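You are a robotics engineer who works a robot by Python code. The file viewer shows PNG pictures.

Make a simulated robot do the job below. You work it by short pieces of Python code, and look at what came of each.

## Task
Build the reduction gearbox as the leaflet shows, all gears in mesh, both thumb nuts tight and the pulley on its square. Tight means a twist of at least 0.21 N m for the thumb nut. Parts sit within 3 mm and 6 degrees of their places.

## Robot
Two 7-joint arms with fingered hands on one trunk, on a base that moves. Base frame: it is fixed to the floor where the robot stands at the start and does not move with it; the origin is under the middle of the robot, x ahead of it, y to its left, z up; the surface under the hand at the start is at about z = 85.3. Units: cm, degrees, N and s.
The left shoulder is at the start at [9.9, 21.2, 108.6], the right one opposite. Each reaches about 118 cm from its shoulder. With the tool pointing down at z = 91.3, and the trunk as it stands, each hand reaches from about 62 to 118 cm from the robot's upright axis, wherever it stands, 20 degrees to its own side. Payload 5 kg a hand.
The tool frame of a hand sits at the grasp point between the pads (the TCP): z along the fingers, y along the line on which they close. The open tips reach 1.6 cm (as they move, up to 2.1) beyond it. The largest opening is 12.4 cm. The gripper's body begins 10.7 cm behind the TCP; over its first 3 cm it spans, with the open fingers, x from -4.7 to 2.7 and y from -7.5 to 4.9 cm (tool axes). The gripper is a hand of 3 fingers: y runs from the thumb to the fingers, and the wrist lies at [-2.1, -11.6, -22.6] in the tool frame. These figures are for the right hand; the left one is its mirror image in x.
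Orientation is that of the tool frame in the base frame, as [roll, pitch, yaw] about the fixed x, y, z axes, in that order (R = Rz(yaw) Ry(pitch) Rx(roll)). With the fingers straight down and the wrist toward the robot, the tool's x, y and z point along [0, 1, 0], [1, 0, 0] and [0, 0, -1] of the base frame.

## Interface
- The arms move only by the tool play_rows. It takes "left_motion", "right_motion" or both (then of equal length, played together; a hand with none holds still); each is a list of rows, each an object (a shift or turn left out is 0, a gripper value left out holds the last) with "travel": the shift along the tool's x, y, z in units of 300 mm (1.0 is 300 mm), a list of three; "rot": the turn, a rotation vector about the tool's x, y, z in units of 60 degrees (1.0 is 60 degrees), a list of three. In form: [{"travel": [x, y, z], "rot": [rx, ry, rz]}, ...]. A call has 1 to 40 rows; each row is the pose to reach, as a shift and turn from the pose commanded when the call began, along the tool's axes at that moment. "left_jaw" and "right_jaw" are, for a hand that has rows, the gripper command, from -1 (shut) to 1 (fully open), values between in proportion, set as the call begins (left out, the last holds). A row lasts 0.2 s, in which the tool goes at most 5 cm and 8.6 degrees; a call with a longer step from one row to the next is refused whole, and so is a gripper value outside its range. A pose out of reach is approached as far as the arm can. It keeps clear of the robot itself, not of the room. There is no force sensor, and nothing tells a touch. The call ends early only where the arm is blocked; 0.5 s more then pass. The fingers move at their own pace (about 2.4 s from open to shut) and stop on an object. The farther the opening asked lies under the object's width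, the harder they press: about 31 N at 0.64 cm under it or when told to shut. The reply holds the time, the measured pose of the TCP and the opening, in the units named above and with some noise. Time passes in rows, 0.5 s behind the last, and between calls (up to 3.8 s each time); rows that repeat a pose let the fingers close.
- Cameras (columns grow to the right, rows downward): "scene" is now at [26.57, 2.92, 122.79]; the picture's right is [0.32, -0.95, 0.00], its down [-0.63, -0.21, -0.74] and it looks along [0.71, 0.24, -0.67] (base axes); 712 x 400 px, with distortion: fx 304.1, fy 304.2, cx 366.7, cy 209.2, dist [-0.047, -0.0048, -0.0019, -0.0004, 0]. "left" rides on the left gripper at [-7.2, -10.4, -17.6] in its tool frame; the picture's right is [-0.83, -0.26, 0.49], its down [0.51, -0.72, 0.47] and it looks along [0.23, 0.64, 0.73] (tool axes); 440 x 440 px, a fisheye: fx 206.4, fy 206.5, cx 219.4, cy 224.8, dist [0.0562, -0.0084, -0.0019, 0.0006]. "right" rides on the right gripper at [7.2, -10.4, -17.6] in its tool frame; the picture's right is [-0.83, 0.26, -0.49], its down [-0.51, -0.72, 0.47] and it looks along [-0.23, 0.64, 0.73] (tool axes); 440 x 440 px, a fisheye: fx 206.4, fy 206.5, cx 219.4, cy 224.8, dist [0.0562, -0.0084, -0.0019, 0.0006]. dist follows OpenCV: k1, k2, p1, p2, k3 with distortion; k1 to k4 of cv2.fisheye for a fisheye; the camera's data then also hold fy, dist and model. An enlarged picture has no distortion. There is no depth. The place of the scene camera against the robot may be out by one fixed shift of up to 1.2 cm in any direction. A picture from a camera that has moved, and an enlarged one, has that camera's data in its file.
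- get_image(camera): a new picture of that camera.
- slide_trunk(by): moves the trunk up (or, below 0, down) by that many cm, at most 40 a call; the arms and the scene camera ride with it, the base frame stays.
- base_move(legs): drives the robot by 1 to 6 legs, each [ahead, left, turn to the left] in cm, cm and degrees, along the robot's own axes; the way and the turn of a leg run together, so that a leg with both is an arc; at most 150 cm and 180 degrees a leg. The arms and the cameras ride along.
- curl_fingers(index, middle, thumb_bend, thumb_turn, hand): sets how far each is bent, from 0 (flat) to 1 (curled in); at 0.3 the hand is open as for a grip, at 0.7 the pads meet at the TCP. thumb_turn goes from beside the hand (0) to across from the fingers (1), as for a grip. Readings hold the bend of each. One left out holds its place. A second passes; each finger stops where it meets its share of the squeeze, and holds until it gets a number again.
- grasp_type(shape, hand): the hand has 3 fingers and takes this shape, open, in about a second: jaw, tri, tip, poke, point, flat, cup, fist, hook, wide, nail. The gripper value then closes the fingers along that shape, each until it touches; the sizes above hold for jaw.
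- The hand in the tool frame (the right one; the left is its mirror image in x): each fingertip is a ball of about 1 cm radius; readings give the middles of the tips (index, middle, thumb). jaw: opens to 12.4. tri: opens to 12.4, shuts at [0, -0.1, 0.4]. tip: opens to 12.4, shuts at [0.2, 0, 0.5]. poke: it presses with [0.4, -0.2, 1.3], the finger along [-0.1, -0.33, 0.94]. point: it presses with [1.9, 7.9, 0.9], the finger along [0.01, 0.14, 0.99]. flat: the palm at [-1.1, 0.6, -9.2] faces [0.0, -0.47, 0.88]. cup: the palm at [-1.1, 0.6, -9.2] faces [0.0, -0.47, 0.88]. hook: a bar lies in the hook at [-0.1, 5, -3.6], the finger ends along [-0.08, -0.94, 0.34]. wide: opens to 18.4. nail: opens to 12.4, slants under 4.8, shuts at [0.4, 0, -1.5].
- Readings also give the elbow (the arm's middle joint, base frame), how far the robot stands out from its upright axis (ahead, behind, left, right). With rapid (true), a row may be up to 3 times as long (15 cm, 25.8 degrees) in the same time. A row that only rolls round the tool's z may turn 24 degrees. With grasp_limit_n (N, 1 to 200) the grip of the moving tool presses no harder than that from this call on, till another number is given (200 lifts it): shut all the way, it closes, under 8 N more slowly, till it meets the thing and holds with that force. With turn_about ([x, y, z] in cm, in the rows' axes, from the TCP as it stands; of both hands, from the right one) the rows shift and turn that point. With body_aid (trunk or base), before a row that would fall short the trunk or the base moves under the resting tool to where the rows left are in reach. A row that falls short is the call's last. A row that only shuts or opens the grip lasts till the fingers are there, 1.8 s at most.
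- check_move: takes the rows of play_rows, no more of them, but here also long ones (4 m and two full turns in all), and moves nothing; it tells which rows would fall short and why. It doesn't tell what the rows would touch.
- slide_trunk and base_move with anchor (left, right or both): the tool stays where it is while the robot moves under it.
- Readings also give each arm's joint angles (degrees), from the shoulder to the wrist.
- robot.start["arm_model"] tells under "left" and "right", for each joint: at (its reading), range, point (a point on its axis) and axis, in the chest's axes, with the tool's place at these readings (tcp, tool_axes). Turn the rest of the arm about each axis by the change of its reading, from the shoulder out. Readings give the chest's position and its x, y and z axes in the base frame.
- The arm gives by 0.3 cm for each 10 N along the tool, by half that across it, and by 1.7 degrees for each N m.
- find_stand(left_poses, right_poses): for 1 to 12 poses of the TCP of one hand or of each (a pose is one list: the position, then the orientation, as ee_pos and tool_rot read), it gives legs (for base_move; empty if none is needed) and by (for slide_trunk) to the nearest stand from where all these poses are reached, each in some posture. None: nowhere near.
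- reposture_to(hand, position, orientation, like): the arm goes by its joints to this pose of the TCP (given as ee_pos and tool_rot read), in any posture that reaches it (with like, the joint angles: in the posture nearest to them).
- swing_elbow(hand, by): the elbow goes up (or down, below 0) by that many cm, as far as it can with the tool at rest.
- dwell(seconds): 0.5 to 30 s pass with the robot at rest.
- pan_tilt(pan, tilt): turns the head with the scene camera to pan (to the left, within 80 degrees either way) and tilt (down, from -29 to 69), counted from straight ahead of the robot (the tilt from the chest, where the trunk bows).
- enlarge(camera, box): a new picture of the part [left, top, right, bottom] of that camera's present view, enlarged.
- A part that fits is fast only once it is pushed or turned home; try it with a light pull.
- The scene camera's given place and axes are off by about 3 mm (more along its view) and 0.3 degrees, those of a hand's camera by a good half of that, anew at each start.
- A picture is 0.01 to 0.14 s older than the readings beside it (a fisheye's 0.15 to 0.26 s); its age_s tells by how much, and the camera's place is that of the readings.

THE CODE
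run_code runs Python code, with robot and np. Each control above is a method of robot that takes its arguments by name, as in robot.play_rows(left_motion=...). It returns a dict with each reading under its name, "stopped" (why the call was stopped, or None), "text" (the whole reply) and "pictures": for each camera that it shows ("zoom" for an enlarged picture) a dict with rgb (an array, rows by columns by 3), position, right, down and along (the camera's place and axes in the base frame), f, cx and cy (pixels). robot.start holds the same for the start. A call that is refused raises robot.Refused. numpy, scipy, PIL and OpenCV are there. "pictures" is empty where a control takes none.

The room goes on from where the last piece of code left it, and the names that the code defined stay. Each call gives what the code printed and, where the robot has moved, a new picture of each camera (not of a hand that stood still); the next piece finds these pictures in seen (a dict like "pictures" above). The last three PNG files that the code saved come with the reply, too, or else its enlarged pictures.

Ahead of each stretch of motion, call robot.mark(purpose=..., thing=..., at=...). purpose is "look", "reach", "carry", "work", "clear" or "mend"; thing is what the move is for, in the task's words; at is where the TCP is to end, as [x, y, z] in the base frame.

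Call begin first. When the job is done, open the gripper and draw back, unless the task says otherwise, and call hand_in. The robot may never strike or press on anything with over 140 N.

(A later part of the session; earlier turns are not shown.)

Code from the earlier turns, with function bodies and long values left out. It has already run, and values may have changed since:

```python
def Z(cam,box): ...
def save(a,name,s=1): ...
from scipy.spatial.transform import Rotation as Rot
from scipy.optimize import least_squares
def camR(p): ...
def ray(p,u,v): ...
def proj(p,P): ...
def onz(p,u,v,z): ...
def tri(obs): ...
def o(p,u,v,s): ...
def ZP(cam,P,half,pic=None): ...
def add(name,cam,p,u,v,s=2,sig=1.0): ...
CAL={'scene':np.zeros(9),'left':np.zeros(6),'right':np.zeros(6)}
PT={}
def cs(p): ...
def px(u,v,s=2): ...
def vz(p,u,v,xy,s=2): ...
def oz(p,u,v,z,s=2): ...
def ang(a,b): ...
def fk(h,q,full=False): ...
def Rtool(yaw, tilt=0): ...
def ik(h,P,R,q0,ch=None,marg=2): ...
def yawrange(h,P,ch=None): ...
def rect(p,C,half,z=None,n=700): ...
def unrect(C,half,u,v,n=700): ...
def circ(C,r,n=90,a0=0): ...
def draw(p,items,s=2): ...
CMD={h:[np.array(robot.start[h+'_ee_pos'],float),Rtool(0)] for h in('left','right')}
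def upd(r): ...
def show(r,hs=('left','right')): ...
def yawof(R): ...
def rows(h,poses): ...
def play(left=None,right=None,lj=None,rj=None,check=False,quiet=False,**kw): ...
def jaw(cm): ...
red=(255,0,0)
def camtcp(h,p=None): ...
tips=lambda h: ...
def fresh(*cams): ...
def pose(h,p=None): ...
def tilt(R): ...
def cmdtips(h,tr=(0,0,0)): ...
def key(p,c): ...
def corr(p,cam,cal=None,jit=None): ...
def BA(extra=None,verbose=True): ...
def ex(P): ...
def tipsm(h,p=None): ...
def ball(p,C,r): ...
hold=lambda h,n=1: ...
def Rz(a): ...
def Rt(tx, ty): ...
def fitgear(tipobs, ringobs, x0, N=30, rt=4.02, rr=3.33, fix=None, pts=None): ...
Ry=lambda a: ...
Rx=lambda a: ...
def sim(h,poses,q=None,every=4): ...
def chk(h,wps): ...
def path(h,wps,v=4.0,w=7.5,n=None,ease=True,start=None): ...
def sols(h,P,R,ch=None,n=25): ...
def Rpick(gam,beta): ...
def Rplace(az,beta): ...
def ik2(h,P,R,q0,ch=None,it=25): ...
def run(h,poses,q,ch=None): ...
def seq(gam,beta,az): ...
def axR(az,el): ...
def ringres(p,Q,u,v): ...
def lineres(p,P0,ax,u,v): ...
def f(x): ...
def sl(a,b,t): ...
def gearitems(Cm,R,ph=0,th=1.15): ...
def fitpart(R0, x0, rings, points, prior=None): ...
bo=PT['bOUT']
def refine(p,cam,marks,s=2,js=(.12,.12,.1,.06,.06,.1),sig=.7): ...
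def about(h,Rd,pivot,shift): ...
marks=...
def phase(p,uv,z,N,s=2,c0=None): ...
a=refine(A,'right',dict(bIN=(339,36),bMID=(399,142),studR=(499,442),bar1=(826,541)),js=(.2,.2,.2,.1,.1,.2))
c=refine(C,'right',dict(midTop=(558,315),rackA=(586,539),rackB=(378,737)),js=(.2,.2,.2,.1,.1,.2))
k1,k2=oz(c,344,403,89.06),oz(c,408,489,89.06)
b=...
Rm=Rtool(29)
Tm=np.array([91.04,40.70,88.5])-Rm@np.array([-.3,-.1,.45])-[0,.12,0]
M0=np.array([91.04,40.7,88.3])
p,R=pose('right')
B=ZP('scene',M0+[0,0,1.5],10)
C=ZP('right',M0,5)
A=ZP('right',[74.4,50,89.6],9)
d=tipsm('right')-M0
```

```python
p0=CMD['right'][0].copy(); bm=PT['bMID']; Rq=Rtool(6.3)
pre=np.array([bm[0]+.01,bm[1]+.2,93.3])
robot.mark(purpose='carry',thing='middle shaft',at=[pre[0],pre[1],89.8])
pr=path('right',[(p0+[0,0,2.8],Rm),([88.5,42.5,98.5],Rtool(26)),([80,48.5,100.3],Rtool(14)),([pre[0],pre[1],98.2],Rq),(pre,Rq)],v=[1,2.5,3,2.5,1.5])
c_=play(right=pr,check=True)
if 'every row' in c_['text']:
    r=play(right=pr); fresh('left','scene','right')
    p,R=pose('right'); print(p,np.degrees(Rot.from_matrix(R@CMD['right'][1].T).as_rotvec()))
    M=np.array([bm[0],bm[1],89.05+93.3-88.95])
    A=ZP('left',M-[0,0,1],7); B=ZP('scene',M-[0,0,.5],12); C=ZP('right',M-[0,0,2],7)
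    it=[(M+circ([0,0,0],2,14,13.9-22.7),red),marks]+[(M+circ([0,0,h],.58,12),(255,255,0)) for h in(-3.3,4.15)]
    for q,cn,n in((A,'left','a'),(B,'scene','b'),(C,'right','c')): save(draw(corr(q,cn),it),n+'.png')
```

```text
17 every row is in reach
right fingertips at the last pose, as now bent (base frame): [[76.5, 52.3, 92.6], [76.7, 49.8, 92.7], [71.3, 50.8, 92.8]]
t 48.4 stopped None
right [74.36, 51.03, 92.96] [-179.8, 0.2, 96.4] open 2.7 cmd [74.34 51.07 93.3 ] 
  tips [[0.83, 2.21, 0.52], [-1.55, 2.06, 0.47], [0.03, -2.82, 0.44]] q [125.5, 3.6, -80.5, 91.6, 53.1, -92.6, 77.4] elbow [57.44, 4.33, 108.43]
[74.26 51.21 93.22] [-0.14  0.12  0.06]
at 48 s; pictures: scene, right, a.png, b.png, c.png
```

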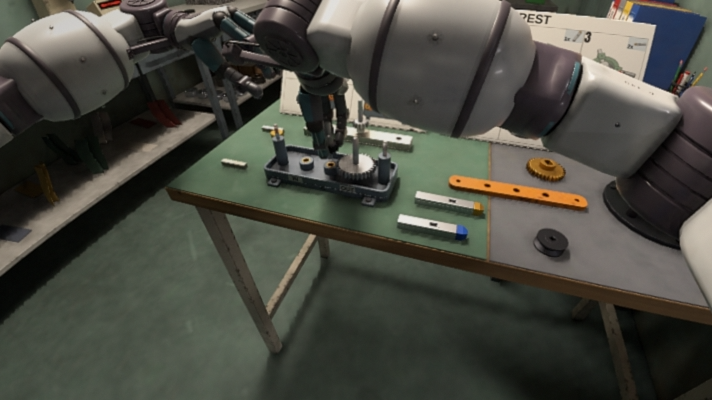

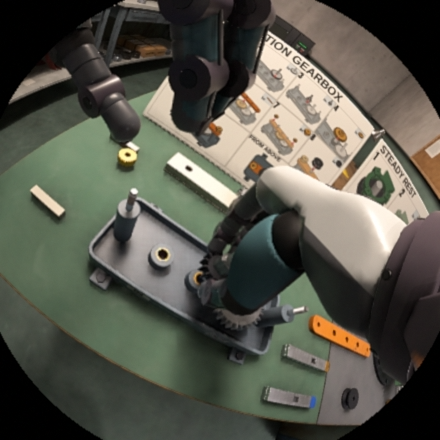

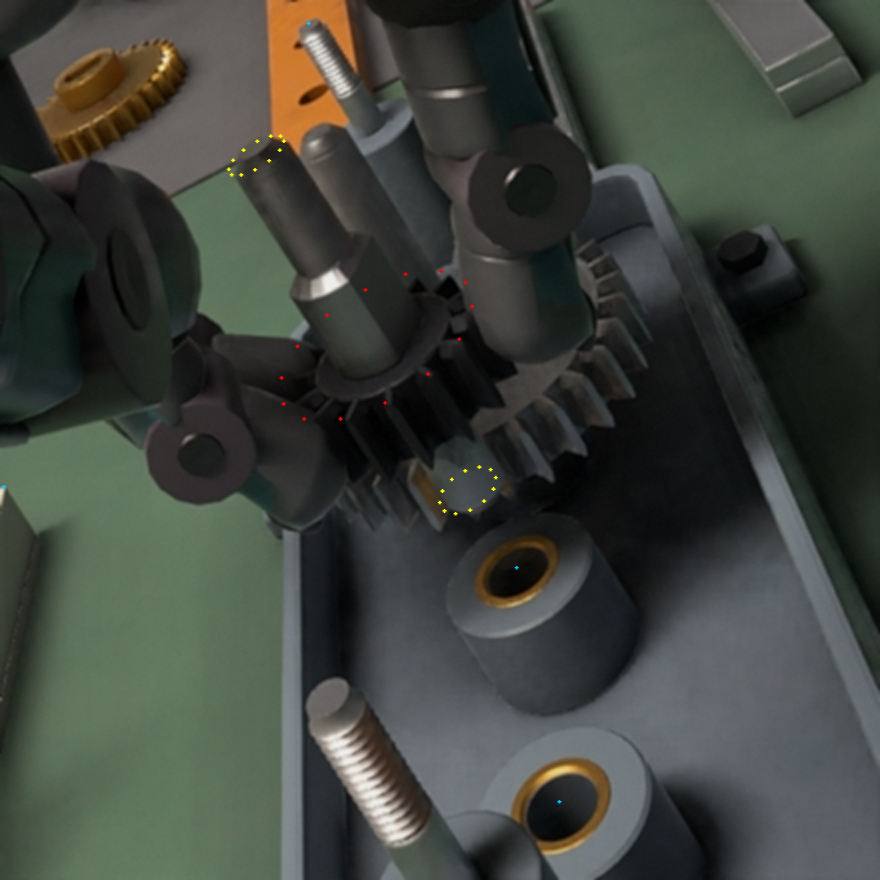

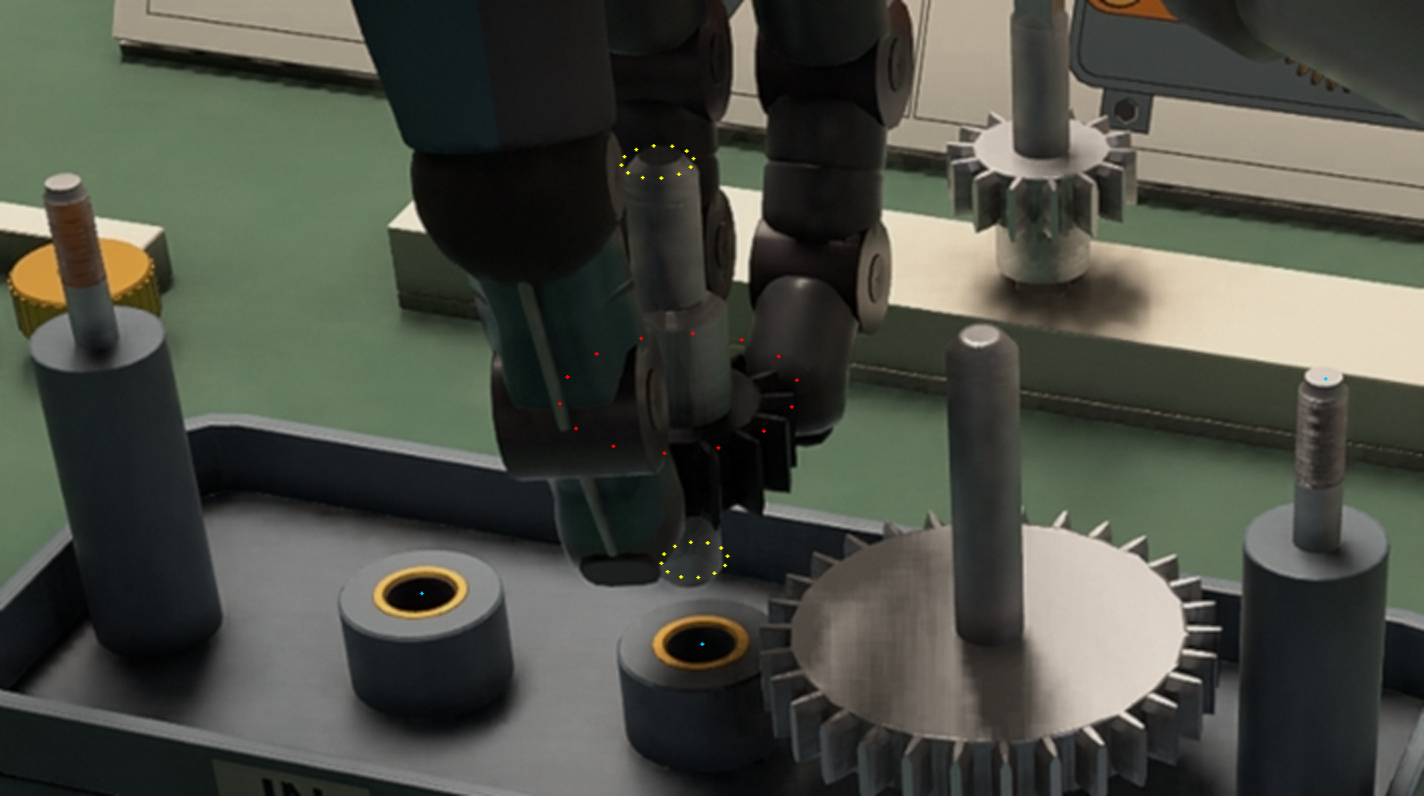

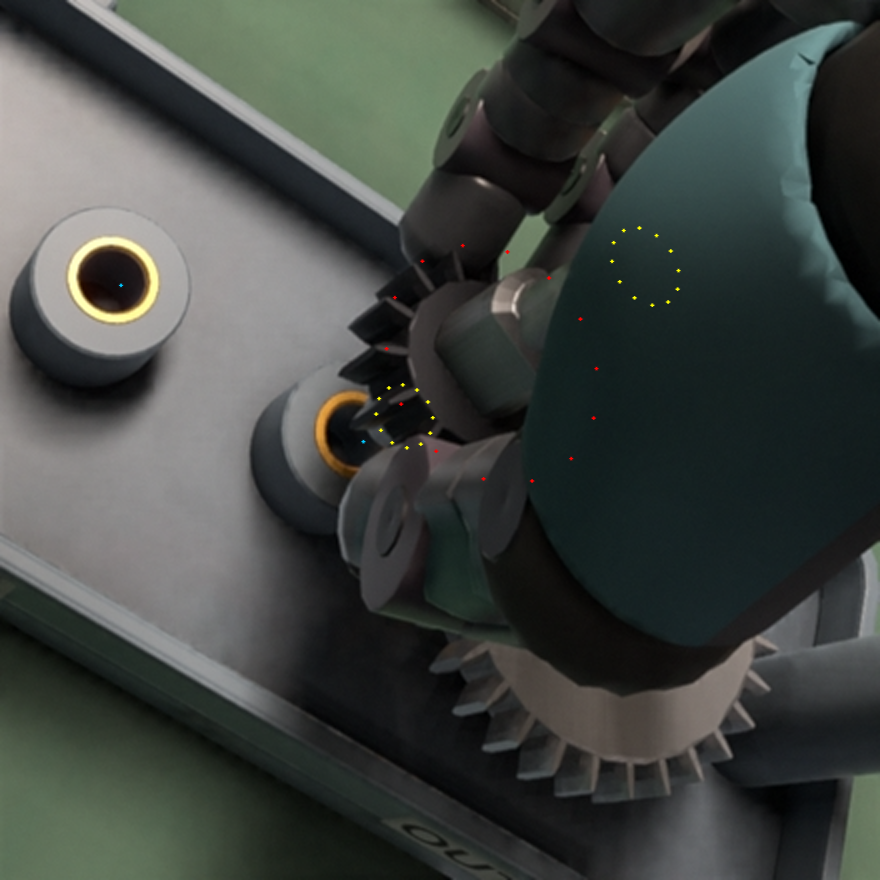

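```python
p1,R1_=about('right',Rx(-.7),[bm[0],bm[1],90],[0,0,0])
r=play(right=path('right',[(p1-[0,0,1.4],R1_),(p1-[0,0,3.48],R1_)],v=[.6,.45])); fresh('left','scene','right')
p,R=pose('right'); print(p,np.degrees(Rot.from_matrix(R@CMD['right'][1].T).as_rotvec()))
M=np.array([bm[0],bm[1],89.92])
A=ZP('left',M+[0,0,1],7); B=ZP('scene',M+[0,0,1.5],12)
it=[(M+circ([0,0,0],2,14,13.9-22.7),red),marks]+[(M+circ([0,0,h],.58,12),(255,255,0)) for h in(4.15,)]
for q,cn,n in((A,'left','a'),(B,'scene','b')): save(draw(corr(q,cn),it),n+'.png')
```

```text
t 50.6 stopped None
right [74.4, 51.29, 89.88] [-180.0, 0.7, 96.5] open 2.7 cmd [74.34 51.11 89.82] 
  tips [[0.81, 2.27, 0.58], [-1.55, 2.06, 0.47], [-0.01, -2.78, 0.37]] q [123.4, 3.5, -82.6, 91.7, 50.9, -91.2, 78.2] elbow [57.88, 4.44, 106.89]
[74.34 51.29 89.74] [ 0.   -0.04  0.09]
at 51 s; pictures: scene, right, a.png, b.png
```

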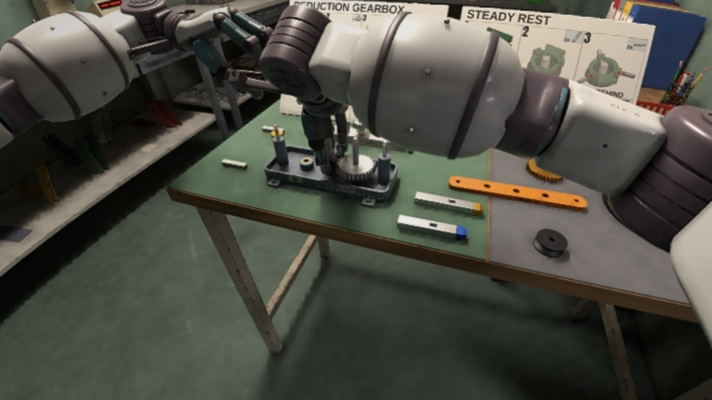

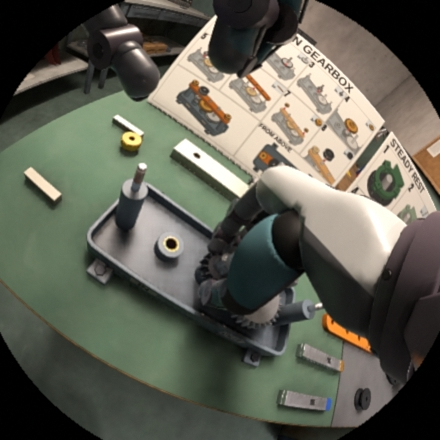

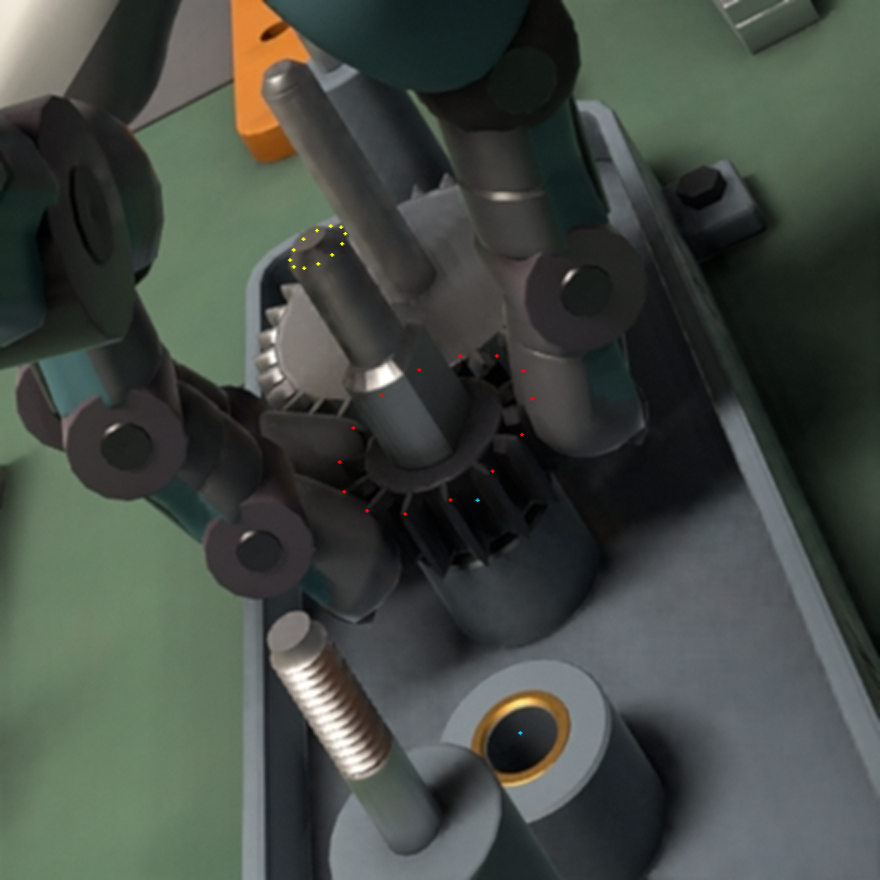

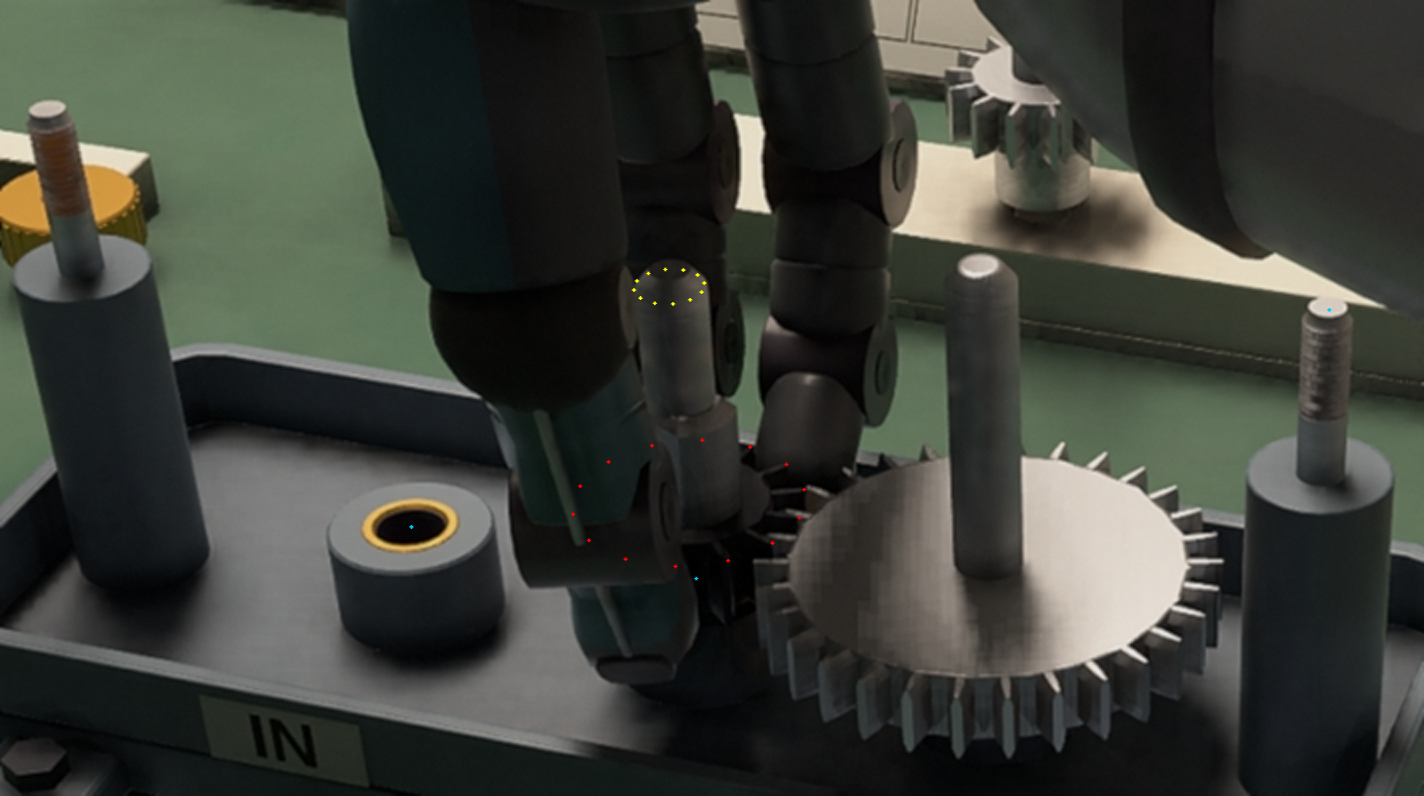

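```python
w=PT['wheel']; Rw=Rtool(-28)
Tw=np.array([w[0],w[1],87.6])-Rw@np.array([-.3,-.15,.47])-[0,.12,0]; print(w,Tw)
p0=CMD['right'][0].copy()
robot.mark(purpose='reach',thing='brass wheel',at=Tw.tolist())
pr=hold('right',2)+path('right',[(p0+[0,0,4],CMD['right'][1]),(p0+[.5,-.3,9.5],Rtool(5)),([81,36,102],Rtool(-5)),([89.5,11,97],Rtool(-25)),([Tw[0],Tw[1],93],Rw)],v=[2,3,4,4,2.5])
c_=play(right=pr,check=True)
if 'every row' in c_['text']:
    r=play(right=pr,rj=jaw(4.8)); fresh('left','scene','right')
    p,R=pose('right'); print(p,np.degrees(Rot.from_matrix(R@CMD['right'][1].T).as_rotvec()))
    A=ZP('left',M+[0,0,1],7); B=ZP('scene',M+[0,-1,1.5],11); C=ZP('right',w,6)
    it=[(M+circ([0,0,0],2,14,13.9-22.7),red),marks,(w+circ([0,0,0],1.55,20),red)]+[(M+circ([0,0,h],.58,12),(255,255,0)) for h in(4.15,)]
    for q,cn,n in((A,'left','a'),(B,'scene','b'),(C,'right','c')): save(draw(corr(q,cn),it),n+'.png')
```

```text
[90.9   7.72 87.79] [91.17  7.8  88.07]
21 every row is in reach
right fingertips at the last pose, as now bent (base frame): [[93.5, 7.5, 92.4], [92.2, 5.4, 92.4], [88.7, 9.2, 92.6]]
t 56.3 stopped None
right [91.19, 7.77, 92.96] [-180.0, -0.1, 61.9] open 4.76 cmd [91.17  7.8  93.  ] 
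  tips [[0.92, 3.26, 0.53], [-1.55, 3.38, 0.51], [0.06, -3.48, 0.35]] q [124.6, 35.5, -78.7, 88.8, 51.8, -92.8, 76.6] elbow [50.6, -21.39, 107.77]
[91.21  7.98 93.14] [ 0.06 -0.11 -0.14]
at 56 s; pictures: scene, right, a.png, b.png, c.png
```

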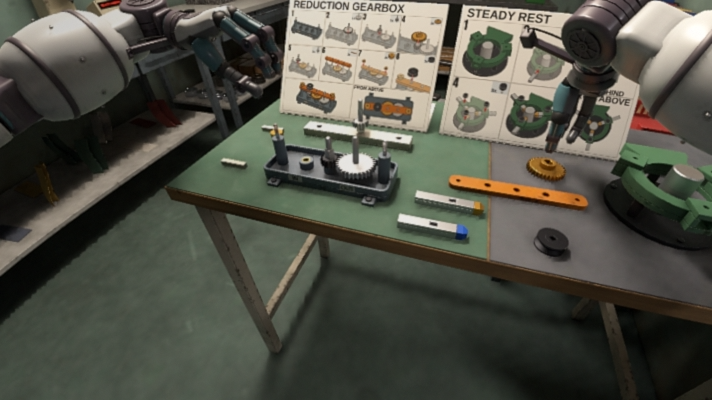

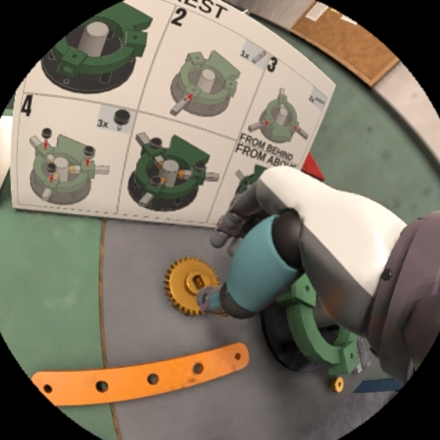

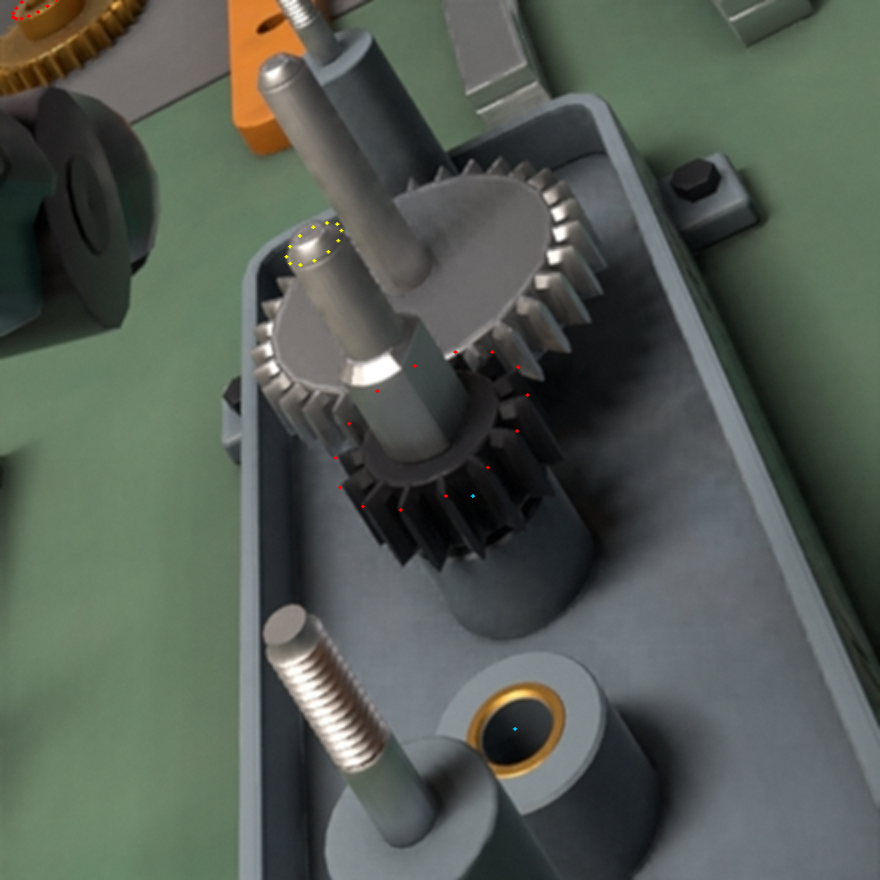

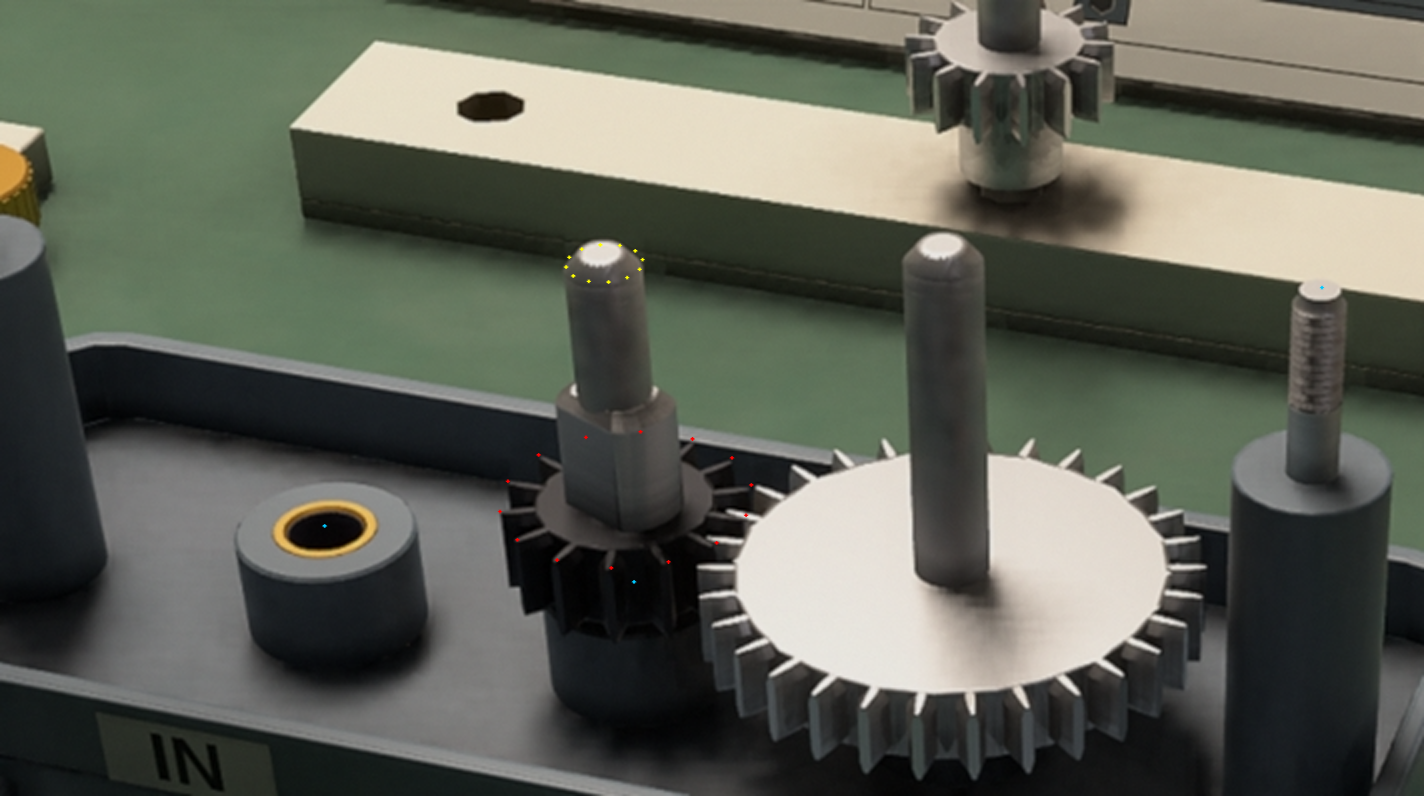

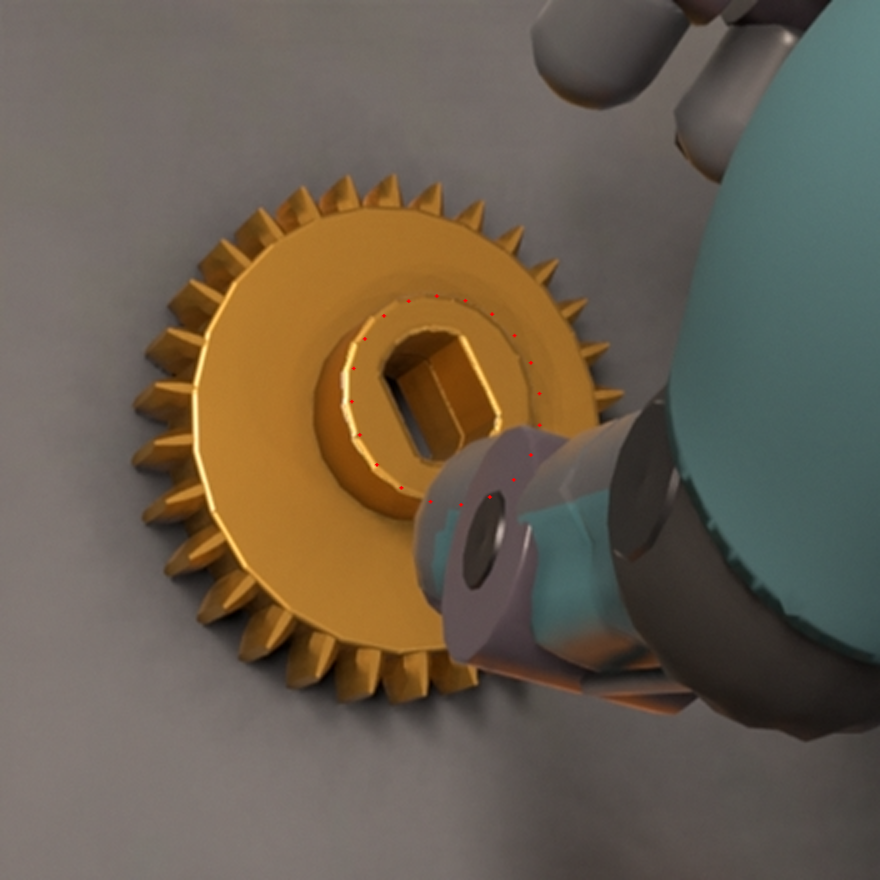

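```python
b=refine(B,'scene',dict(bIN=(324,528),studR=(1320,290),rackH=(490,106),rackC=(291,129)))
a=refine(A,'left',dict(bIN=(516,730),studL=(286,624)))
print('key',ang(oz(b,620,530,89.92),oz(b,567,505,89.92)),ang(oz(a,468,392,89.92),oz(a,451,455,89.92)))
phM=phase(b,[(539,456),(508,483),(502,514),(518,542),(558,563),(613,570),(669,564),(751,487),(732,459),(692,440)],89.92,14,c0=bm[:2])
print('mid top',vz(b,600,252,bm),'out top',vz(b,941,245,bo))
c=corr(C,'right'); print(ang(oz(c,419,459,87.79),oz(c,381,374,87.79)),ang(oz(c,500,412,87.79),oz(c,461,334,87.79)))
phW=phase(c,[(395,174),(351,176),(305,186),(263,207),(225,238),(192,279),(170,326),(442,183),(485,200),(524,226),(559,260),(587,299),(610,345),(623,393)],86.55,30)
r=play(right=path('right',[([Tw[0]-.02,Tw[1]+.05,88.1],Rw)],v=1.4))
r=play(right=hold('right',1),rj=-1,grasp_limit_n=22); fresh('scene','right')
p,R=pose('right'); print(p,np.degrees(Rot.from_matrix(R@CMD['right'][1].T).as_rotvec()))
B=ZP('scene',w+[0,0,1],9); C=ZP('right',w,5.5)
for q,cn,n in((B,'scene','b'),(C,'right','c')):
    q=corr(q,cn); save(draw(q,[(w+circ([0,0,0],1.55,20),red),(w+circ([0,0,-1.24],4,30,phW),red)]+[(ball(q,t,.9),(0,200,255)) for t in tipsm('right')]),n+'.png')
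d=tipsm('right')-w; print(d,np.hypot(d[:,0],d[:,1]),np.degrees(np.arctan2(d[:,1],d[:,0])))
```

```text
refine scene [-0.03 -0.03  0.04  0.02 -0.02 -0.01] [ 0.   0.2  0.1  0.1  0.6 -0.  -0.7 -0.3]
refine left [ 0.01 -0.01  0.03  0.   -0.   -0.  ] [ 0.1  0.1 -0.1 -0.1]
key 69.8 71.3
centre [74.35 50.86  2.01] phase -8.5 [-1.5 -1.   0.   0.   0.7  0.9  0.4 -0.1  0.3  0.1]
mid top (np.float64(94.31), 0.03) out top (np.float64(95.32), 0.04)
20.3 22.3
centre [90.96  7.8   3.95] phase -3.3 [ 0.3 -0.2  0.  -0.1 -0.1  0.2 -0.2 -0.1 -0.   0.1  0.   0.2 -0.2 -0.1]
t 57.9 stopped None
right [91.18, 7.92, 88.03] [-180.0, -0.1, 61.9] open 4.76 cmd [91.15  7.85 88.1 ] 
  tips [[0.92, 3.26, 0.53], [-1.55, 3.38, 0.51], [0.06, -3.48, 0.35]] q [120.7, 35.8, -79.1, 89.5, 49.0, -90.5, 78.2] elbow [50.37, -21.35, 104.97]
t 60.2 stopped None
right [91.18, 7.92, 88.04] [-180.0, -0.2, 61.9] open 0.01 cmd [91.15  7.85 88.1 ] 
  tips [[0.87, 0.5, 0.5], [-1.56, 0.45, 0.38], [0.03, -0.75, 0.23]] q [120.8, 35.8, -79.1, 89.5, 49.0, -90.5, 78.2] elbow [50.37, -21.35, 104.97]
[91.06  7.98 88.13] [ 0.08 -0.07 -0.13]
[[ 1.01  0.79 -0.16]
 [-0.18 -1.33 -0.04]
 [-0.49  0.64  0.11]] [1.28 1.34 0.8 ] [ 38.06 -97.73 127.46]
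at 60 s; pictures: scene, right, b.png, c.png
```

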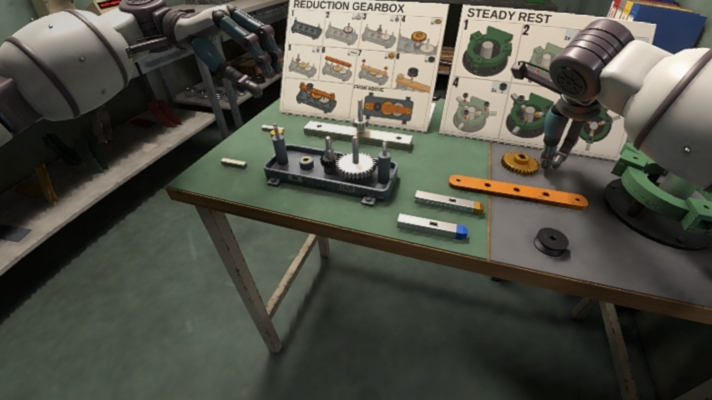

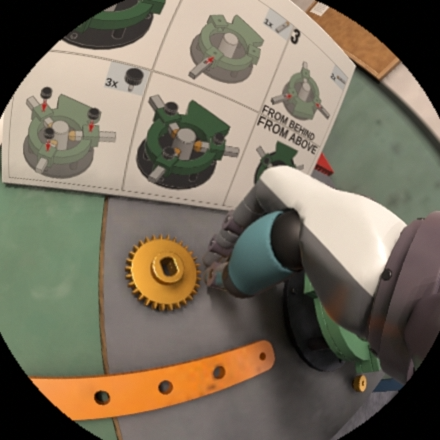

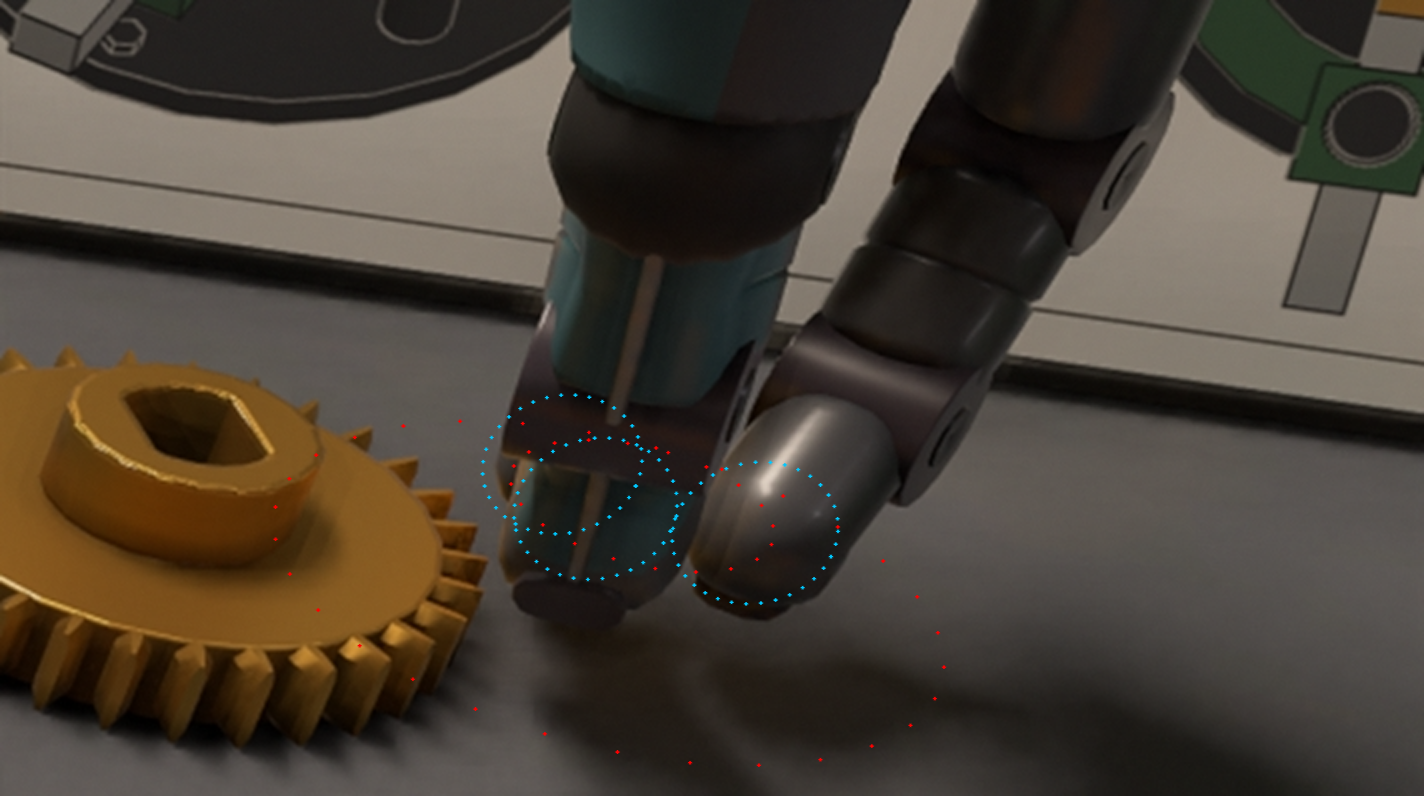

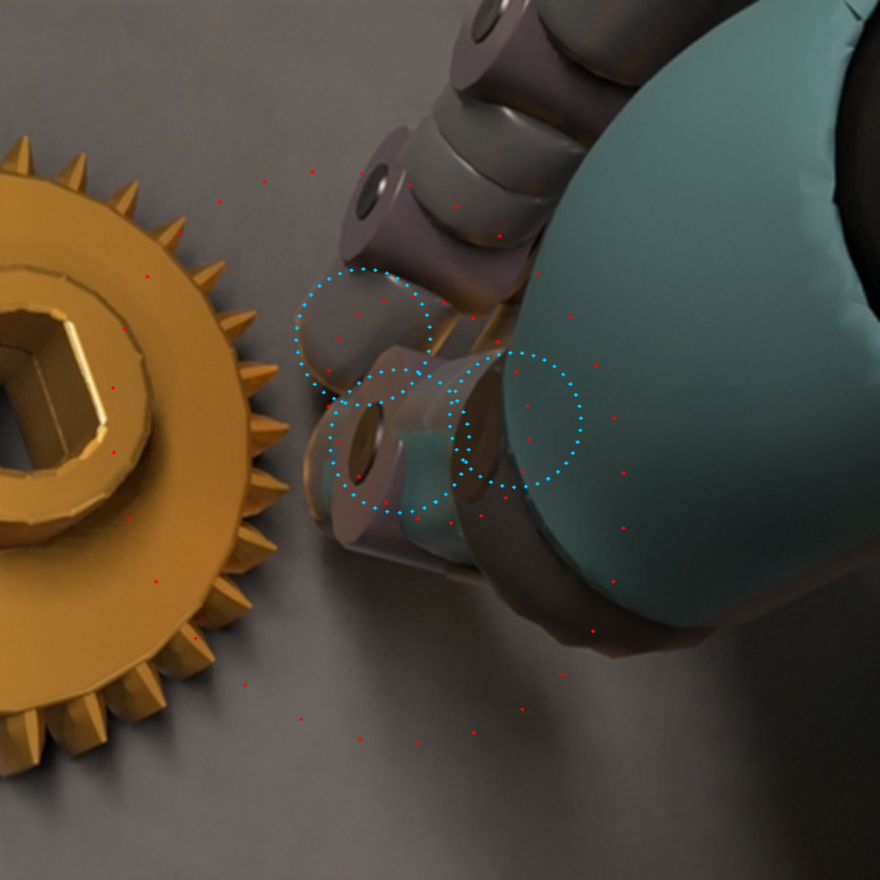

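```python
w2=np.array([92,13.2,87.79])
B=ZP('scene',w2+[0,0,-.5],7.5); C=ZP('right',w2-[0,0,1],5.5); A=ZP('right',[80,12,86.5],11)
save(B['rgb'],'b.png',2);save(C['rgb'],'c.png',2);save(draw(corr(A,'right'),[(np.array([PT['bar%d'%i] for i in range(1,6)]),(0,200,255))]),'a.png')
```

```text
at 60 s; pictures: b.png, c.png, a.png
```

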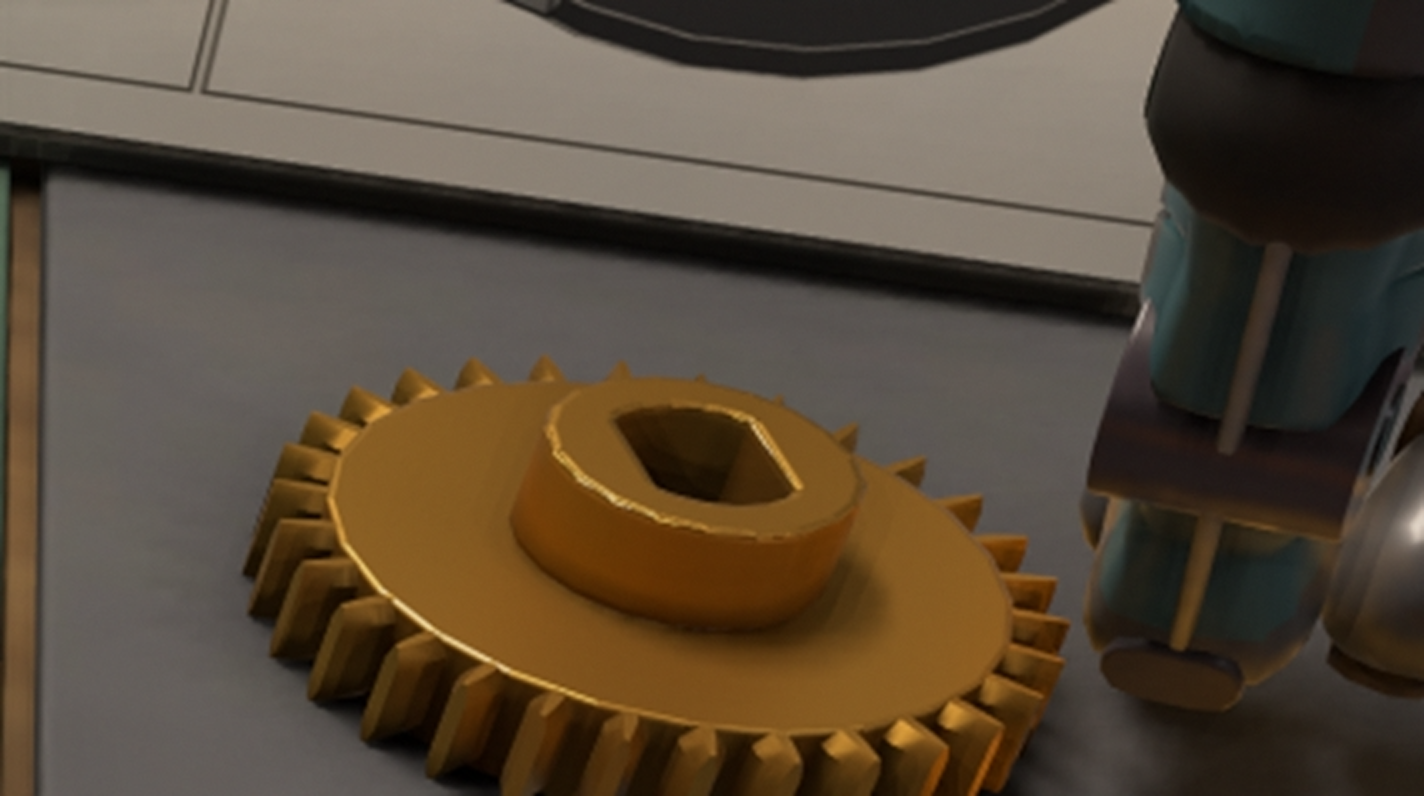

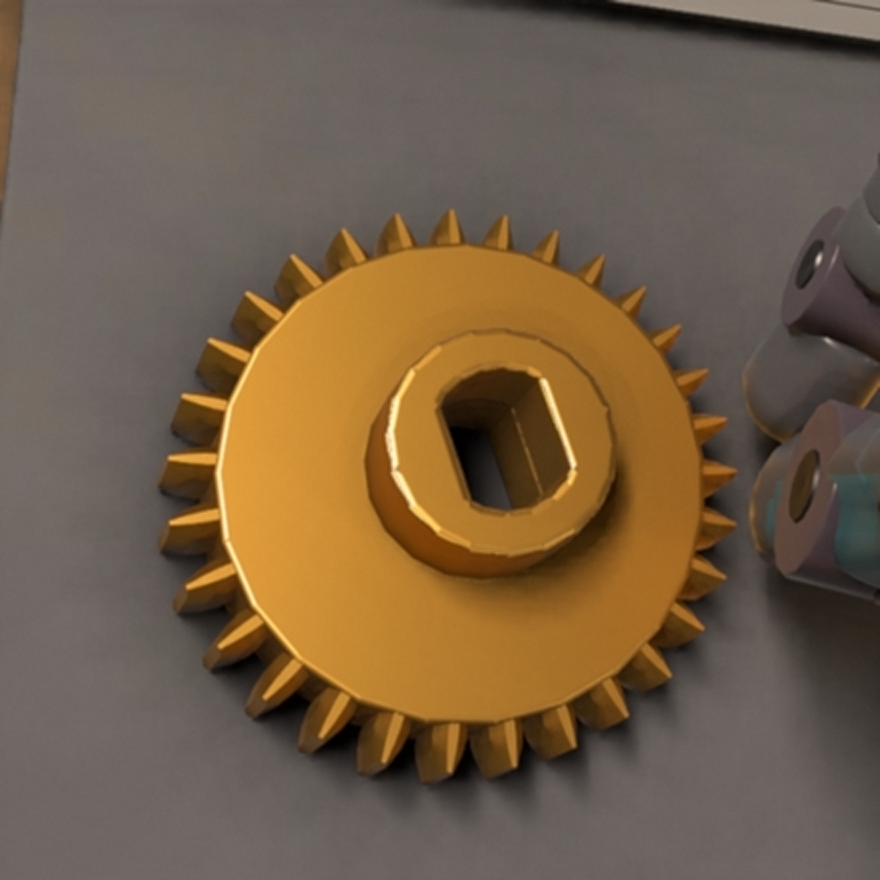

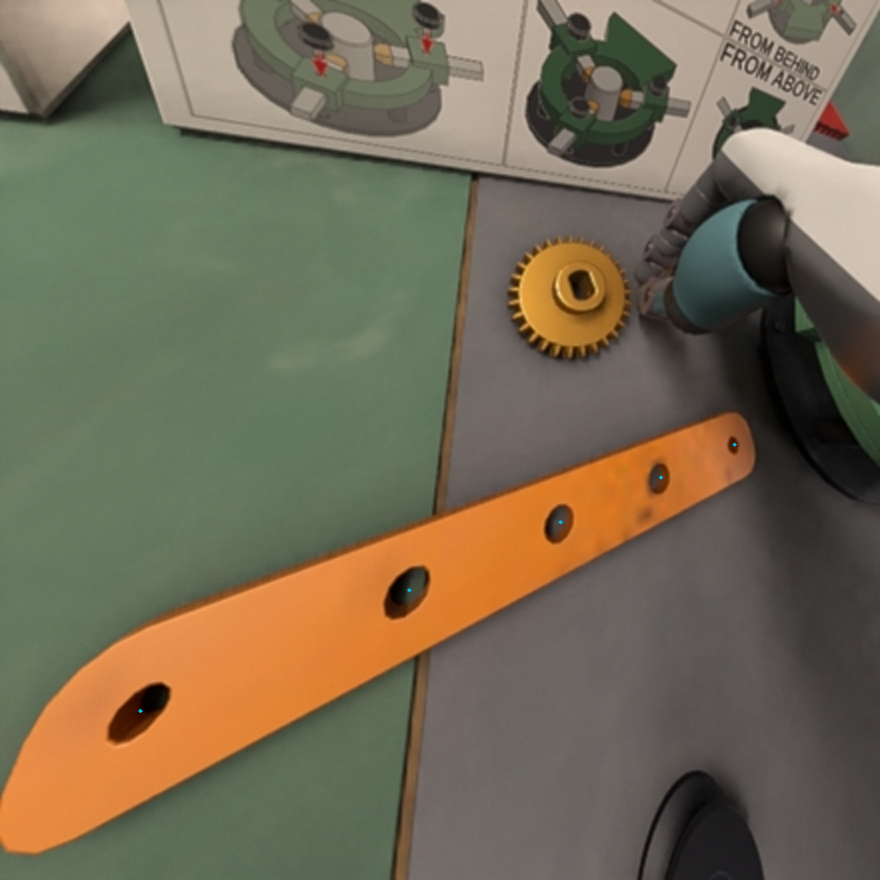

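```python
for i,q in enumerate([(139,713),(407,591),(559,524),(659,478),(733,445)]): add('bar%d'%(i+1),'right',A,*q)
add('wheel2','right',C,507,440); add('wheel2','scene',B,706,455)
BA(ex,verbose=False); print(CAL); print({k:PT[k] for k in['wheel2','wheel','bar1','bar3','bar5','bMID','pulley','nutR']})
c=corr(C,'right'); b=corr(B,'scene'); w2=PT['wheel2']
T=[(452,209),(397,213),(343,229),(292,254),(247,291),(209,338),(181,394),(168,456),(167,524),(186,588),(219,646),(267,697),(324,734),(391,758),(453,769),(516,765),(577,748),(628,718),(671,676),(704,628),(726,577),(736,525),(737,472),(727,419),(708,369),(681,325),(646,286),(604,254),(556,230),(505,214)]
for z in(86.45,86.55,86.65): phW=phase(c,T,z,30)
print('slot',ang(oz(c,468,501,w2[2]),oz(c,435,404,w2[2])),ang(oz(c,577,468,w2[2]),oz(c,543,373,w2[2])),ang(oz(b,668,487,w2[2]),oz(b,611,417,w2[2])))
x,R,res=fitpart(np.eye(3),[92,13.2,86.5,0,0],[(c,3.35,0,[(218,470),(236,385),(300,300),(400,252),(500,250),(600,290),(680,390),(702,480),(670,610),(560,705),(450,724),(330,688),(250,600)],2),(b,3.35,0,[(328,490),(370,425),(470,386),(1012,630),(960,700),(800,735),(600,708),(420,625)],2)],[],prior=np.array([0,0,0,10,10])); print(x,np.round(res,1))
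```

```text
{'scene': array([ 0.09, -0.06,  0.06,  0.07,  0.11,  0.16,  0.52, -0.44,  0.2 ]), 'left': array([-0.05, -0.02, -0.02,  0.07,  0.11,  0.03]), 'right': array([ 0.1 ,  0.05,  0.04,  0.07, -0.05, -0.03])}
{'wheel2': array([91.14, 13.13, 87.74]), 'wheel': array([90.89,  7.73, 87.77]), 'bar1': array([79.64, 25.5 , 86.46]), 'bar3': array([80.22, 14.36, 86.46]), 'bar5': array([80.78,  3.16, 86.46]), 'bMID': array([74.33, 50.88, 88.32]), 'pulley': array([67.79,  9.25, 87.06]), 'nutR': array([ 68.3 , -17.58,  87.17])}
centre [91.23 13.1   3.98] phase 4.2 [-0.  -0.   0.1 -0.  -0.1 -0.1  0.  -0.1  0.3  0.2 -0.   0.3  0.3  1.
  0.4  0.1  0.2 -0.3 -0.3 -0.1 -0.1 -0.5 -0.6 -0.4 -0.1 -0.2 -0.2 -0.1
  0.1  0.1]
centre [91.2  13.13  3.96] phase 4.2 [-0.  -0.   0.1 -0.  -0.1 -0.1  0.  -0.1  0.3  0.2 -0.   0.3  0.3  1.
  0.4  0.1  0.2 -0.3 -0.3 -0.1 -0.1 -0.5 -0.6 -0.4 -0.1 -0.2 -0.2 -0.1
  0.1  0.1]
centre [91.16 13.16  3.94] phase 4.2 [-0.  -0.   0.1 -0.  -0.1 -0.1  0.  -0.1  0.3  0.2 -0.   0.3  0.3  1.
  0.4  0.1  0.2 -0.3 -0.3 -0.1 -0.1 -0.5 -0.6 -0.4 -0.1 -0.2 -0.2 -0.1
  0.1  0.1]
slot 16.8 16.3 21.8
[91.14 13.15 86.53 -0.02 -0.24] [ 0.2  1.4  1.7  1.2  1.3  2.5  1.2  1.1  1.1  0.3  0.1  1.5 -0.   3.2
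  2.2  2.8  4.   3.1  1.6  1.7  1.5 -0.  -0.   0.  -0.2 -2.4]
at 60 s; pictures: none, as the robot has not moved
```

```python
def Rtl(yaw,dip=0): return Rtool(yaw)@Rx(-dip)   # dip>0 lowers the thumb side
Rw=Rtl(-33.8,1.2); print((Rw@np.array([0,-4.8,.35]))[2],(Rw@np.array([0,4.6,.5]))[2])
W=np.array([91.17,13.13,86.27]); Tw=W-Rw@np.array([-.3,-.08,.42])-[0.0,.1,0]
robot.mark(purpose='mend',thing='brass wheel',at=Tw.tolist())
p0=CMD['right'][0].copy()
r=play(right=path('right',[(p0+[0,.3,2.3],Rtool(-29)),([Tw[0],Tw[1]-1.2,90.8],Rw),(Tw+[0,0,2.6],Rw),(Tw,Rw)],v=[1.3,1.0,.8,.8]),rj=jaw(9.6)); fresh('scene','right')
p,R=pose('right'); print(p,np.degrees(Rot.from_matrix(R@CMD['right'][1].T).as_rotvec()))
def look_wheel():
    B=ZP('scene',W+[0,0,1],11); C=ZP('right',W,7.5)
    for q,cn,n in((B,'scene','b'),(C,'right','c')):
        q=corr(q,cn); save(draw(q,[(W+circ([0,0,.25],4,30,4.2),red)]+[(ball(q,t,.9),(0,200,255)) for t in tipsm('right')]),n+'.png')
    d=tipsm('right')-W; print(d,np.hypot(d[:,0],d[:,1]),np.degrees(np.arctan2(d[:,1],d[:,0])))
    return B,C
B,C=look_wheel()
```

```text
-0.45044685465630985 -0.4035552102739802
t 63.3 stopped None
right [91.39, 13.28, 86.81] [179.1, -0.1, 56.3] open 9.46 cmd [91.4  13.24 86.69] 
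  tips [[0.71, 5.74, 0.42], [-1.63, 5.82, 0.56], [-0.01, -5.79, 0.42]] q [120.4, 29.5, -80.9, 86.8, 46.6, -94.7, 86.6] elbow [52.97, -16.58, 104.93]
[91.32 13.23 86.91] [0.26 0.15 0.08]
[[ 5.33 -2.5   0.31]
 [ 4.1  -4.49  0.17]
 [-4.66  3.31  0.12]] [5.88 6.08 5.71] [-25.11 -47.62 144.66]
at 63 s; pictures: scene, right, b.png, c.png
```

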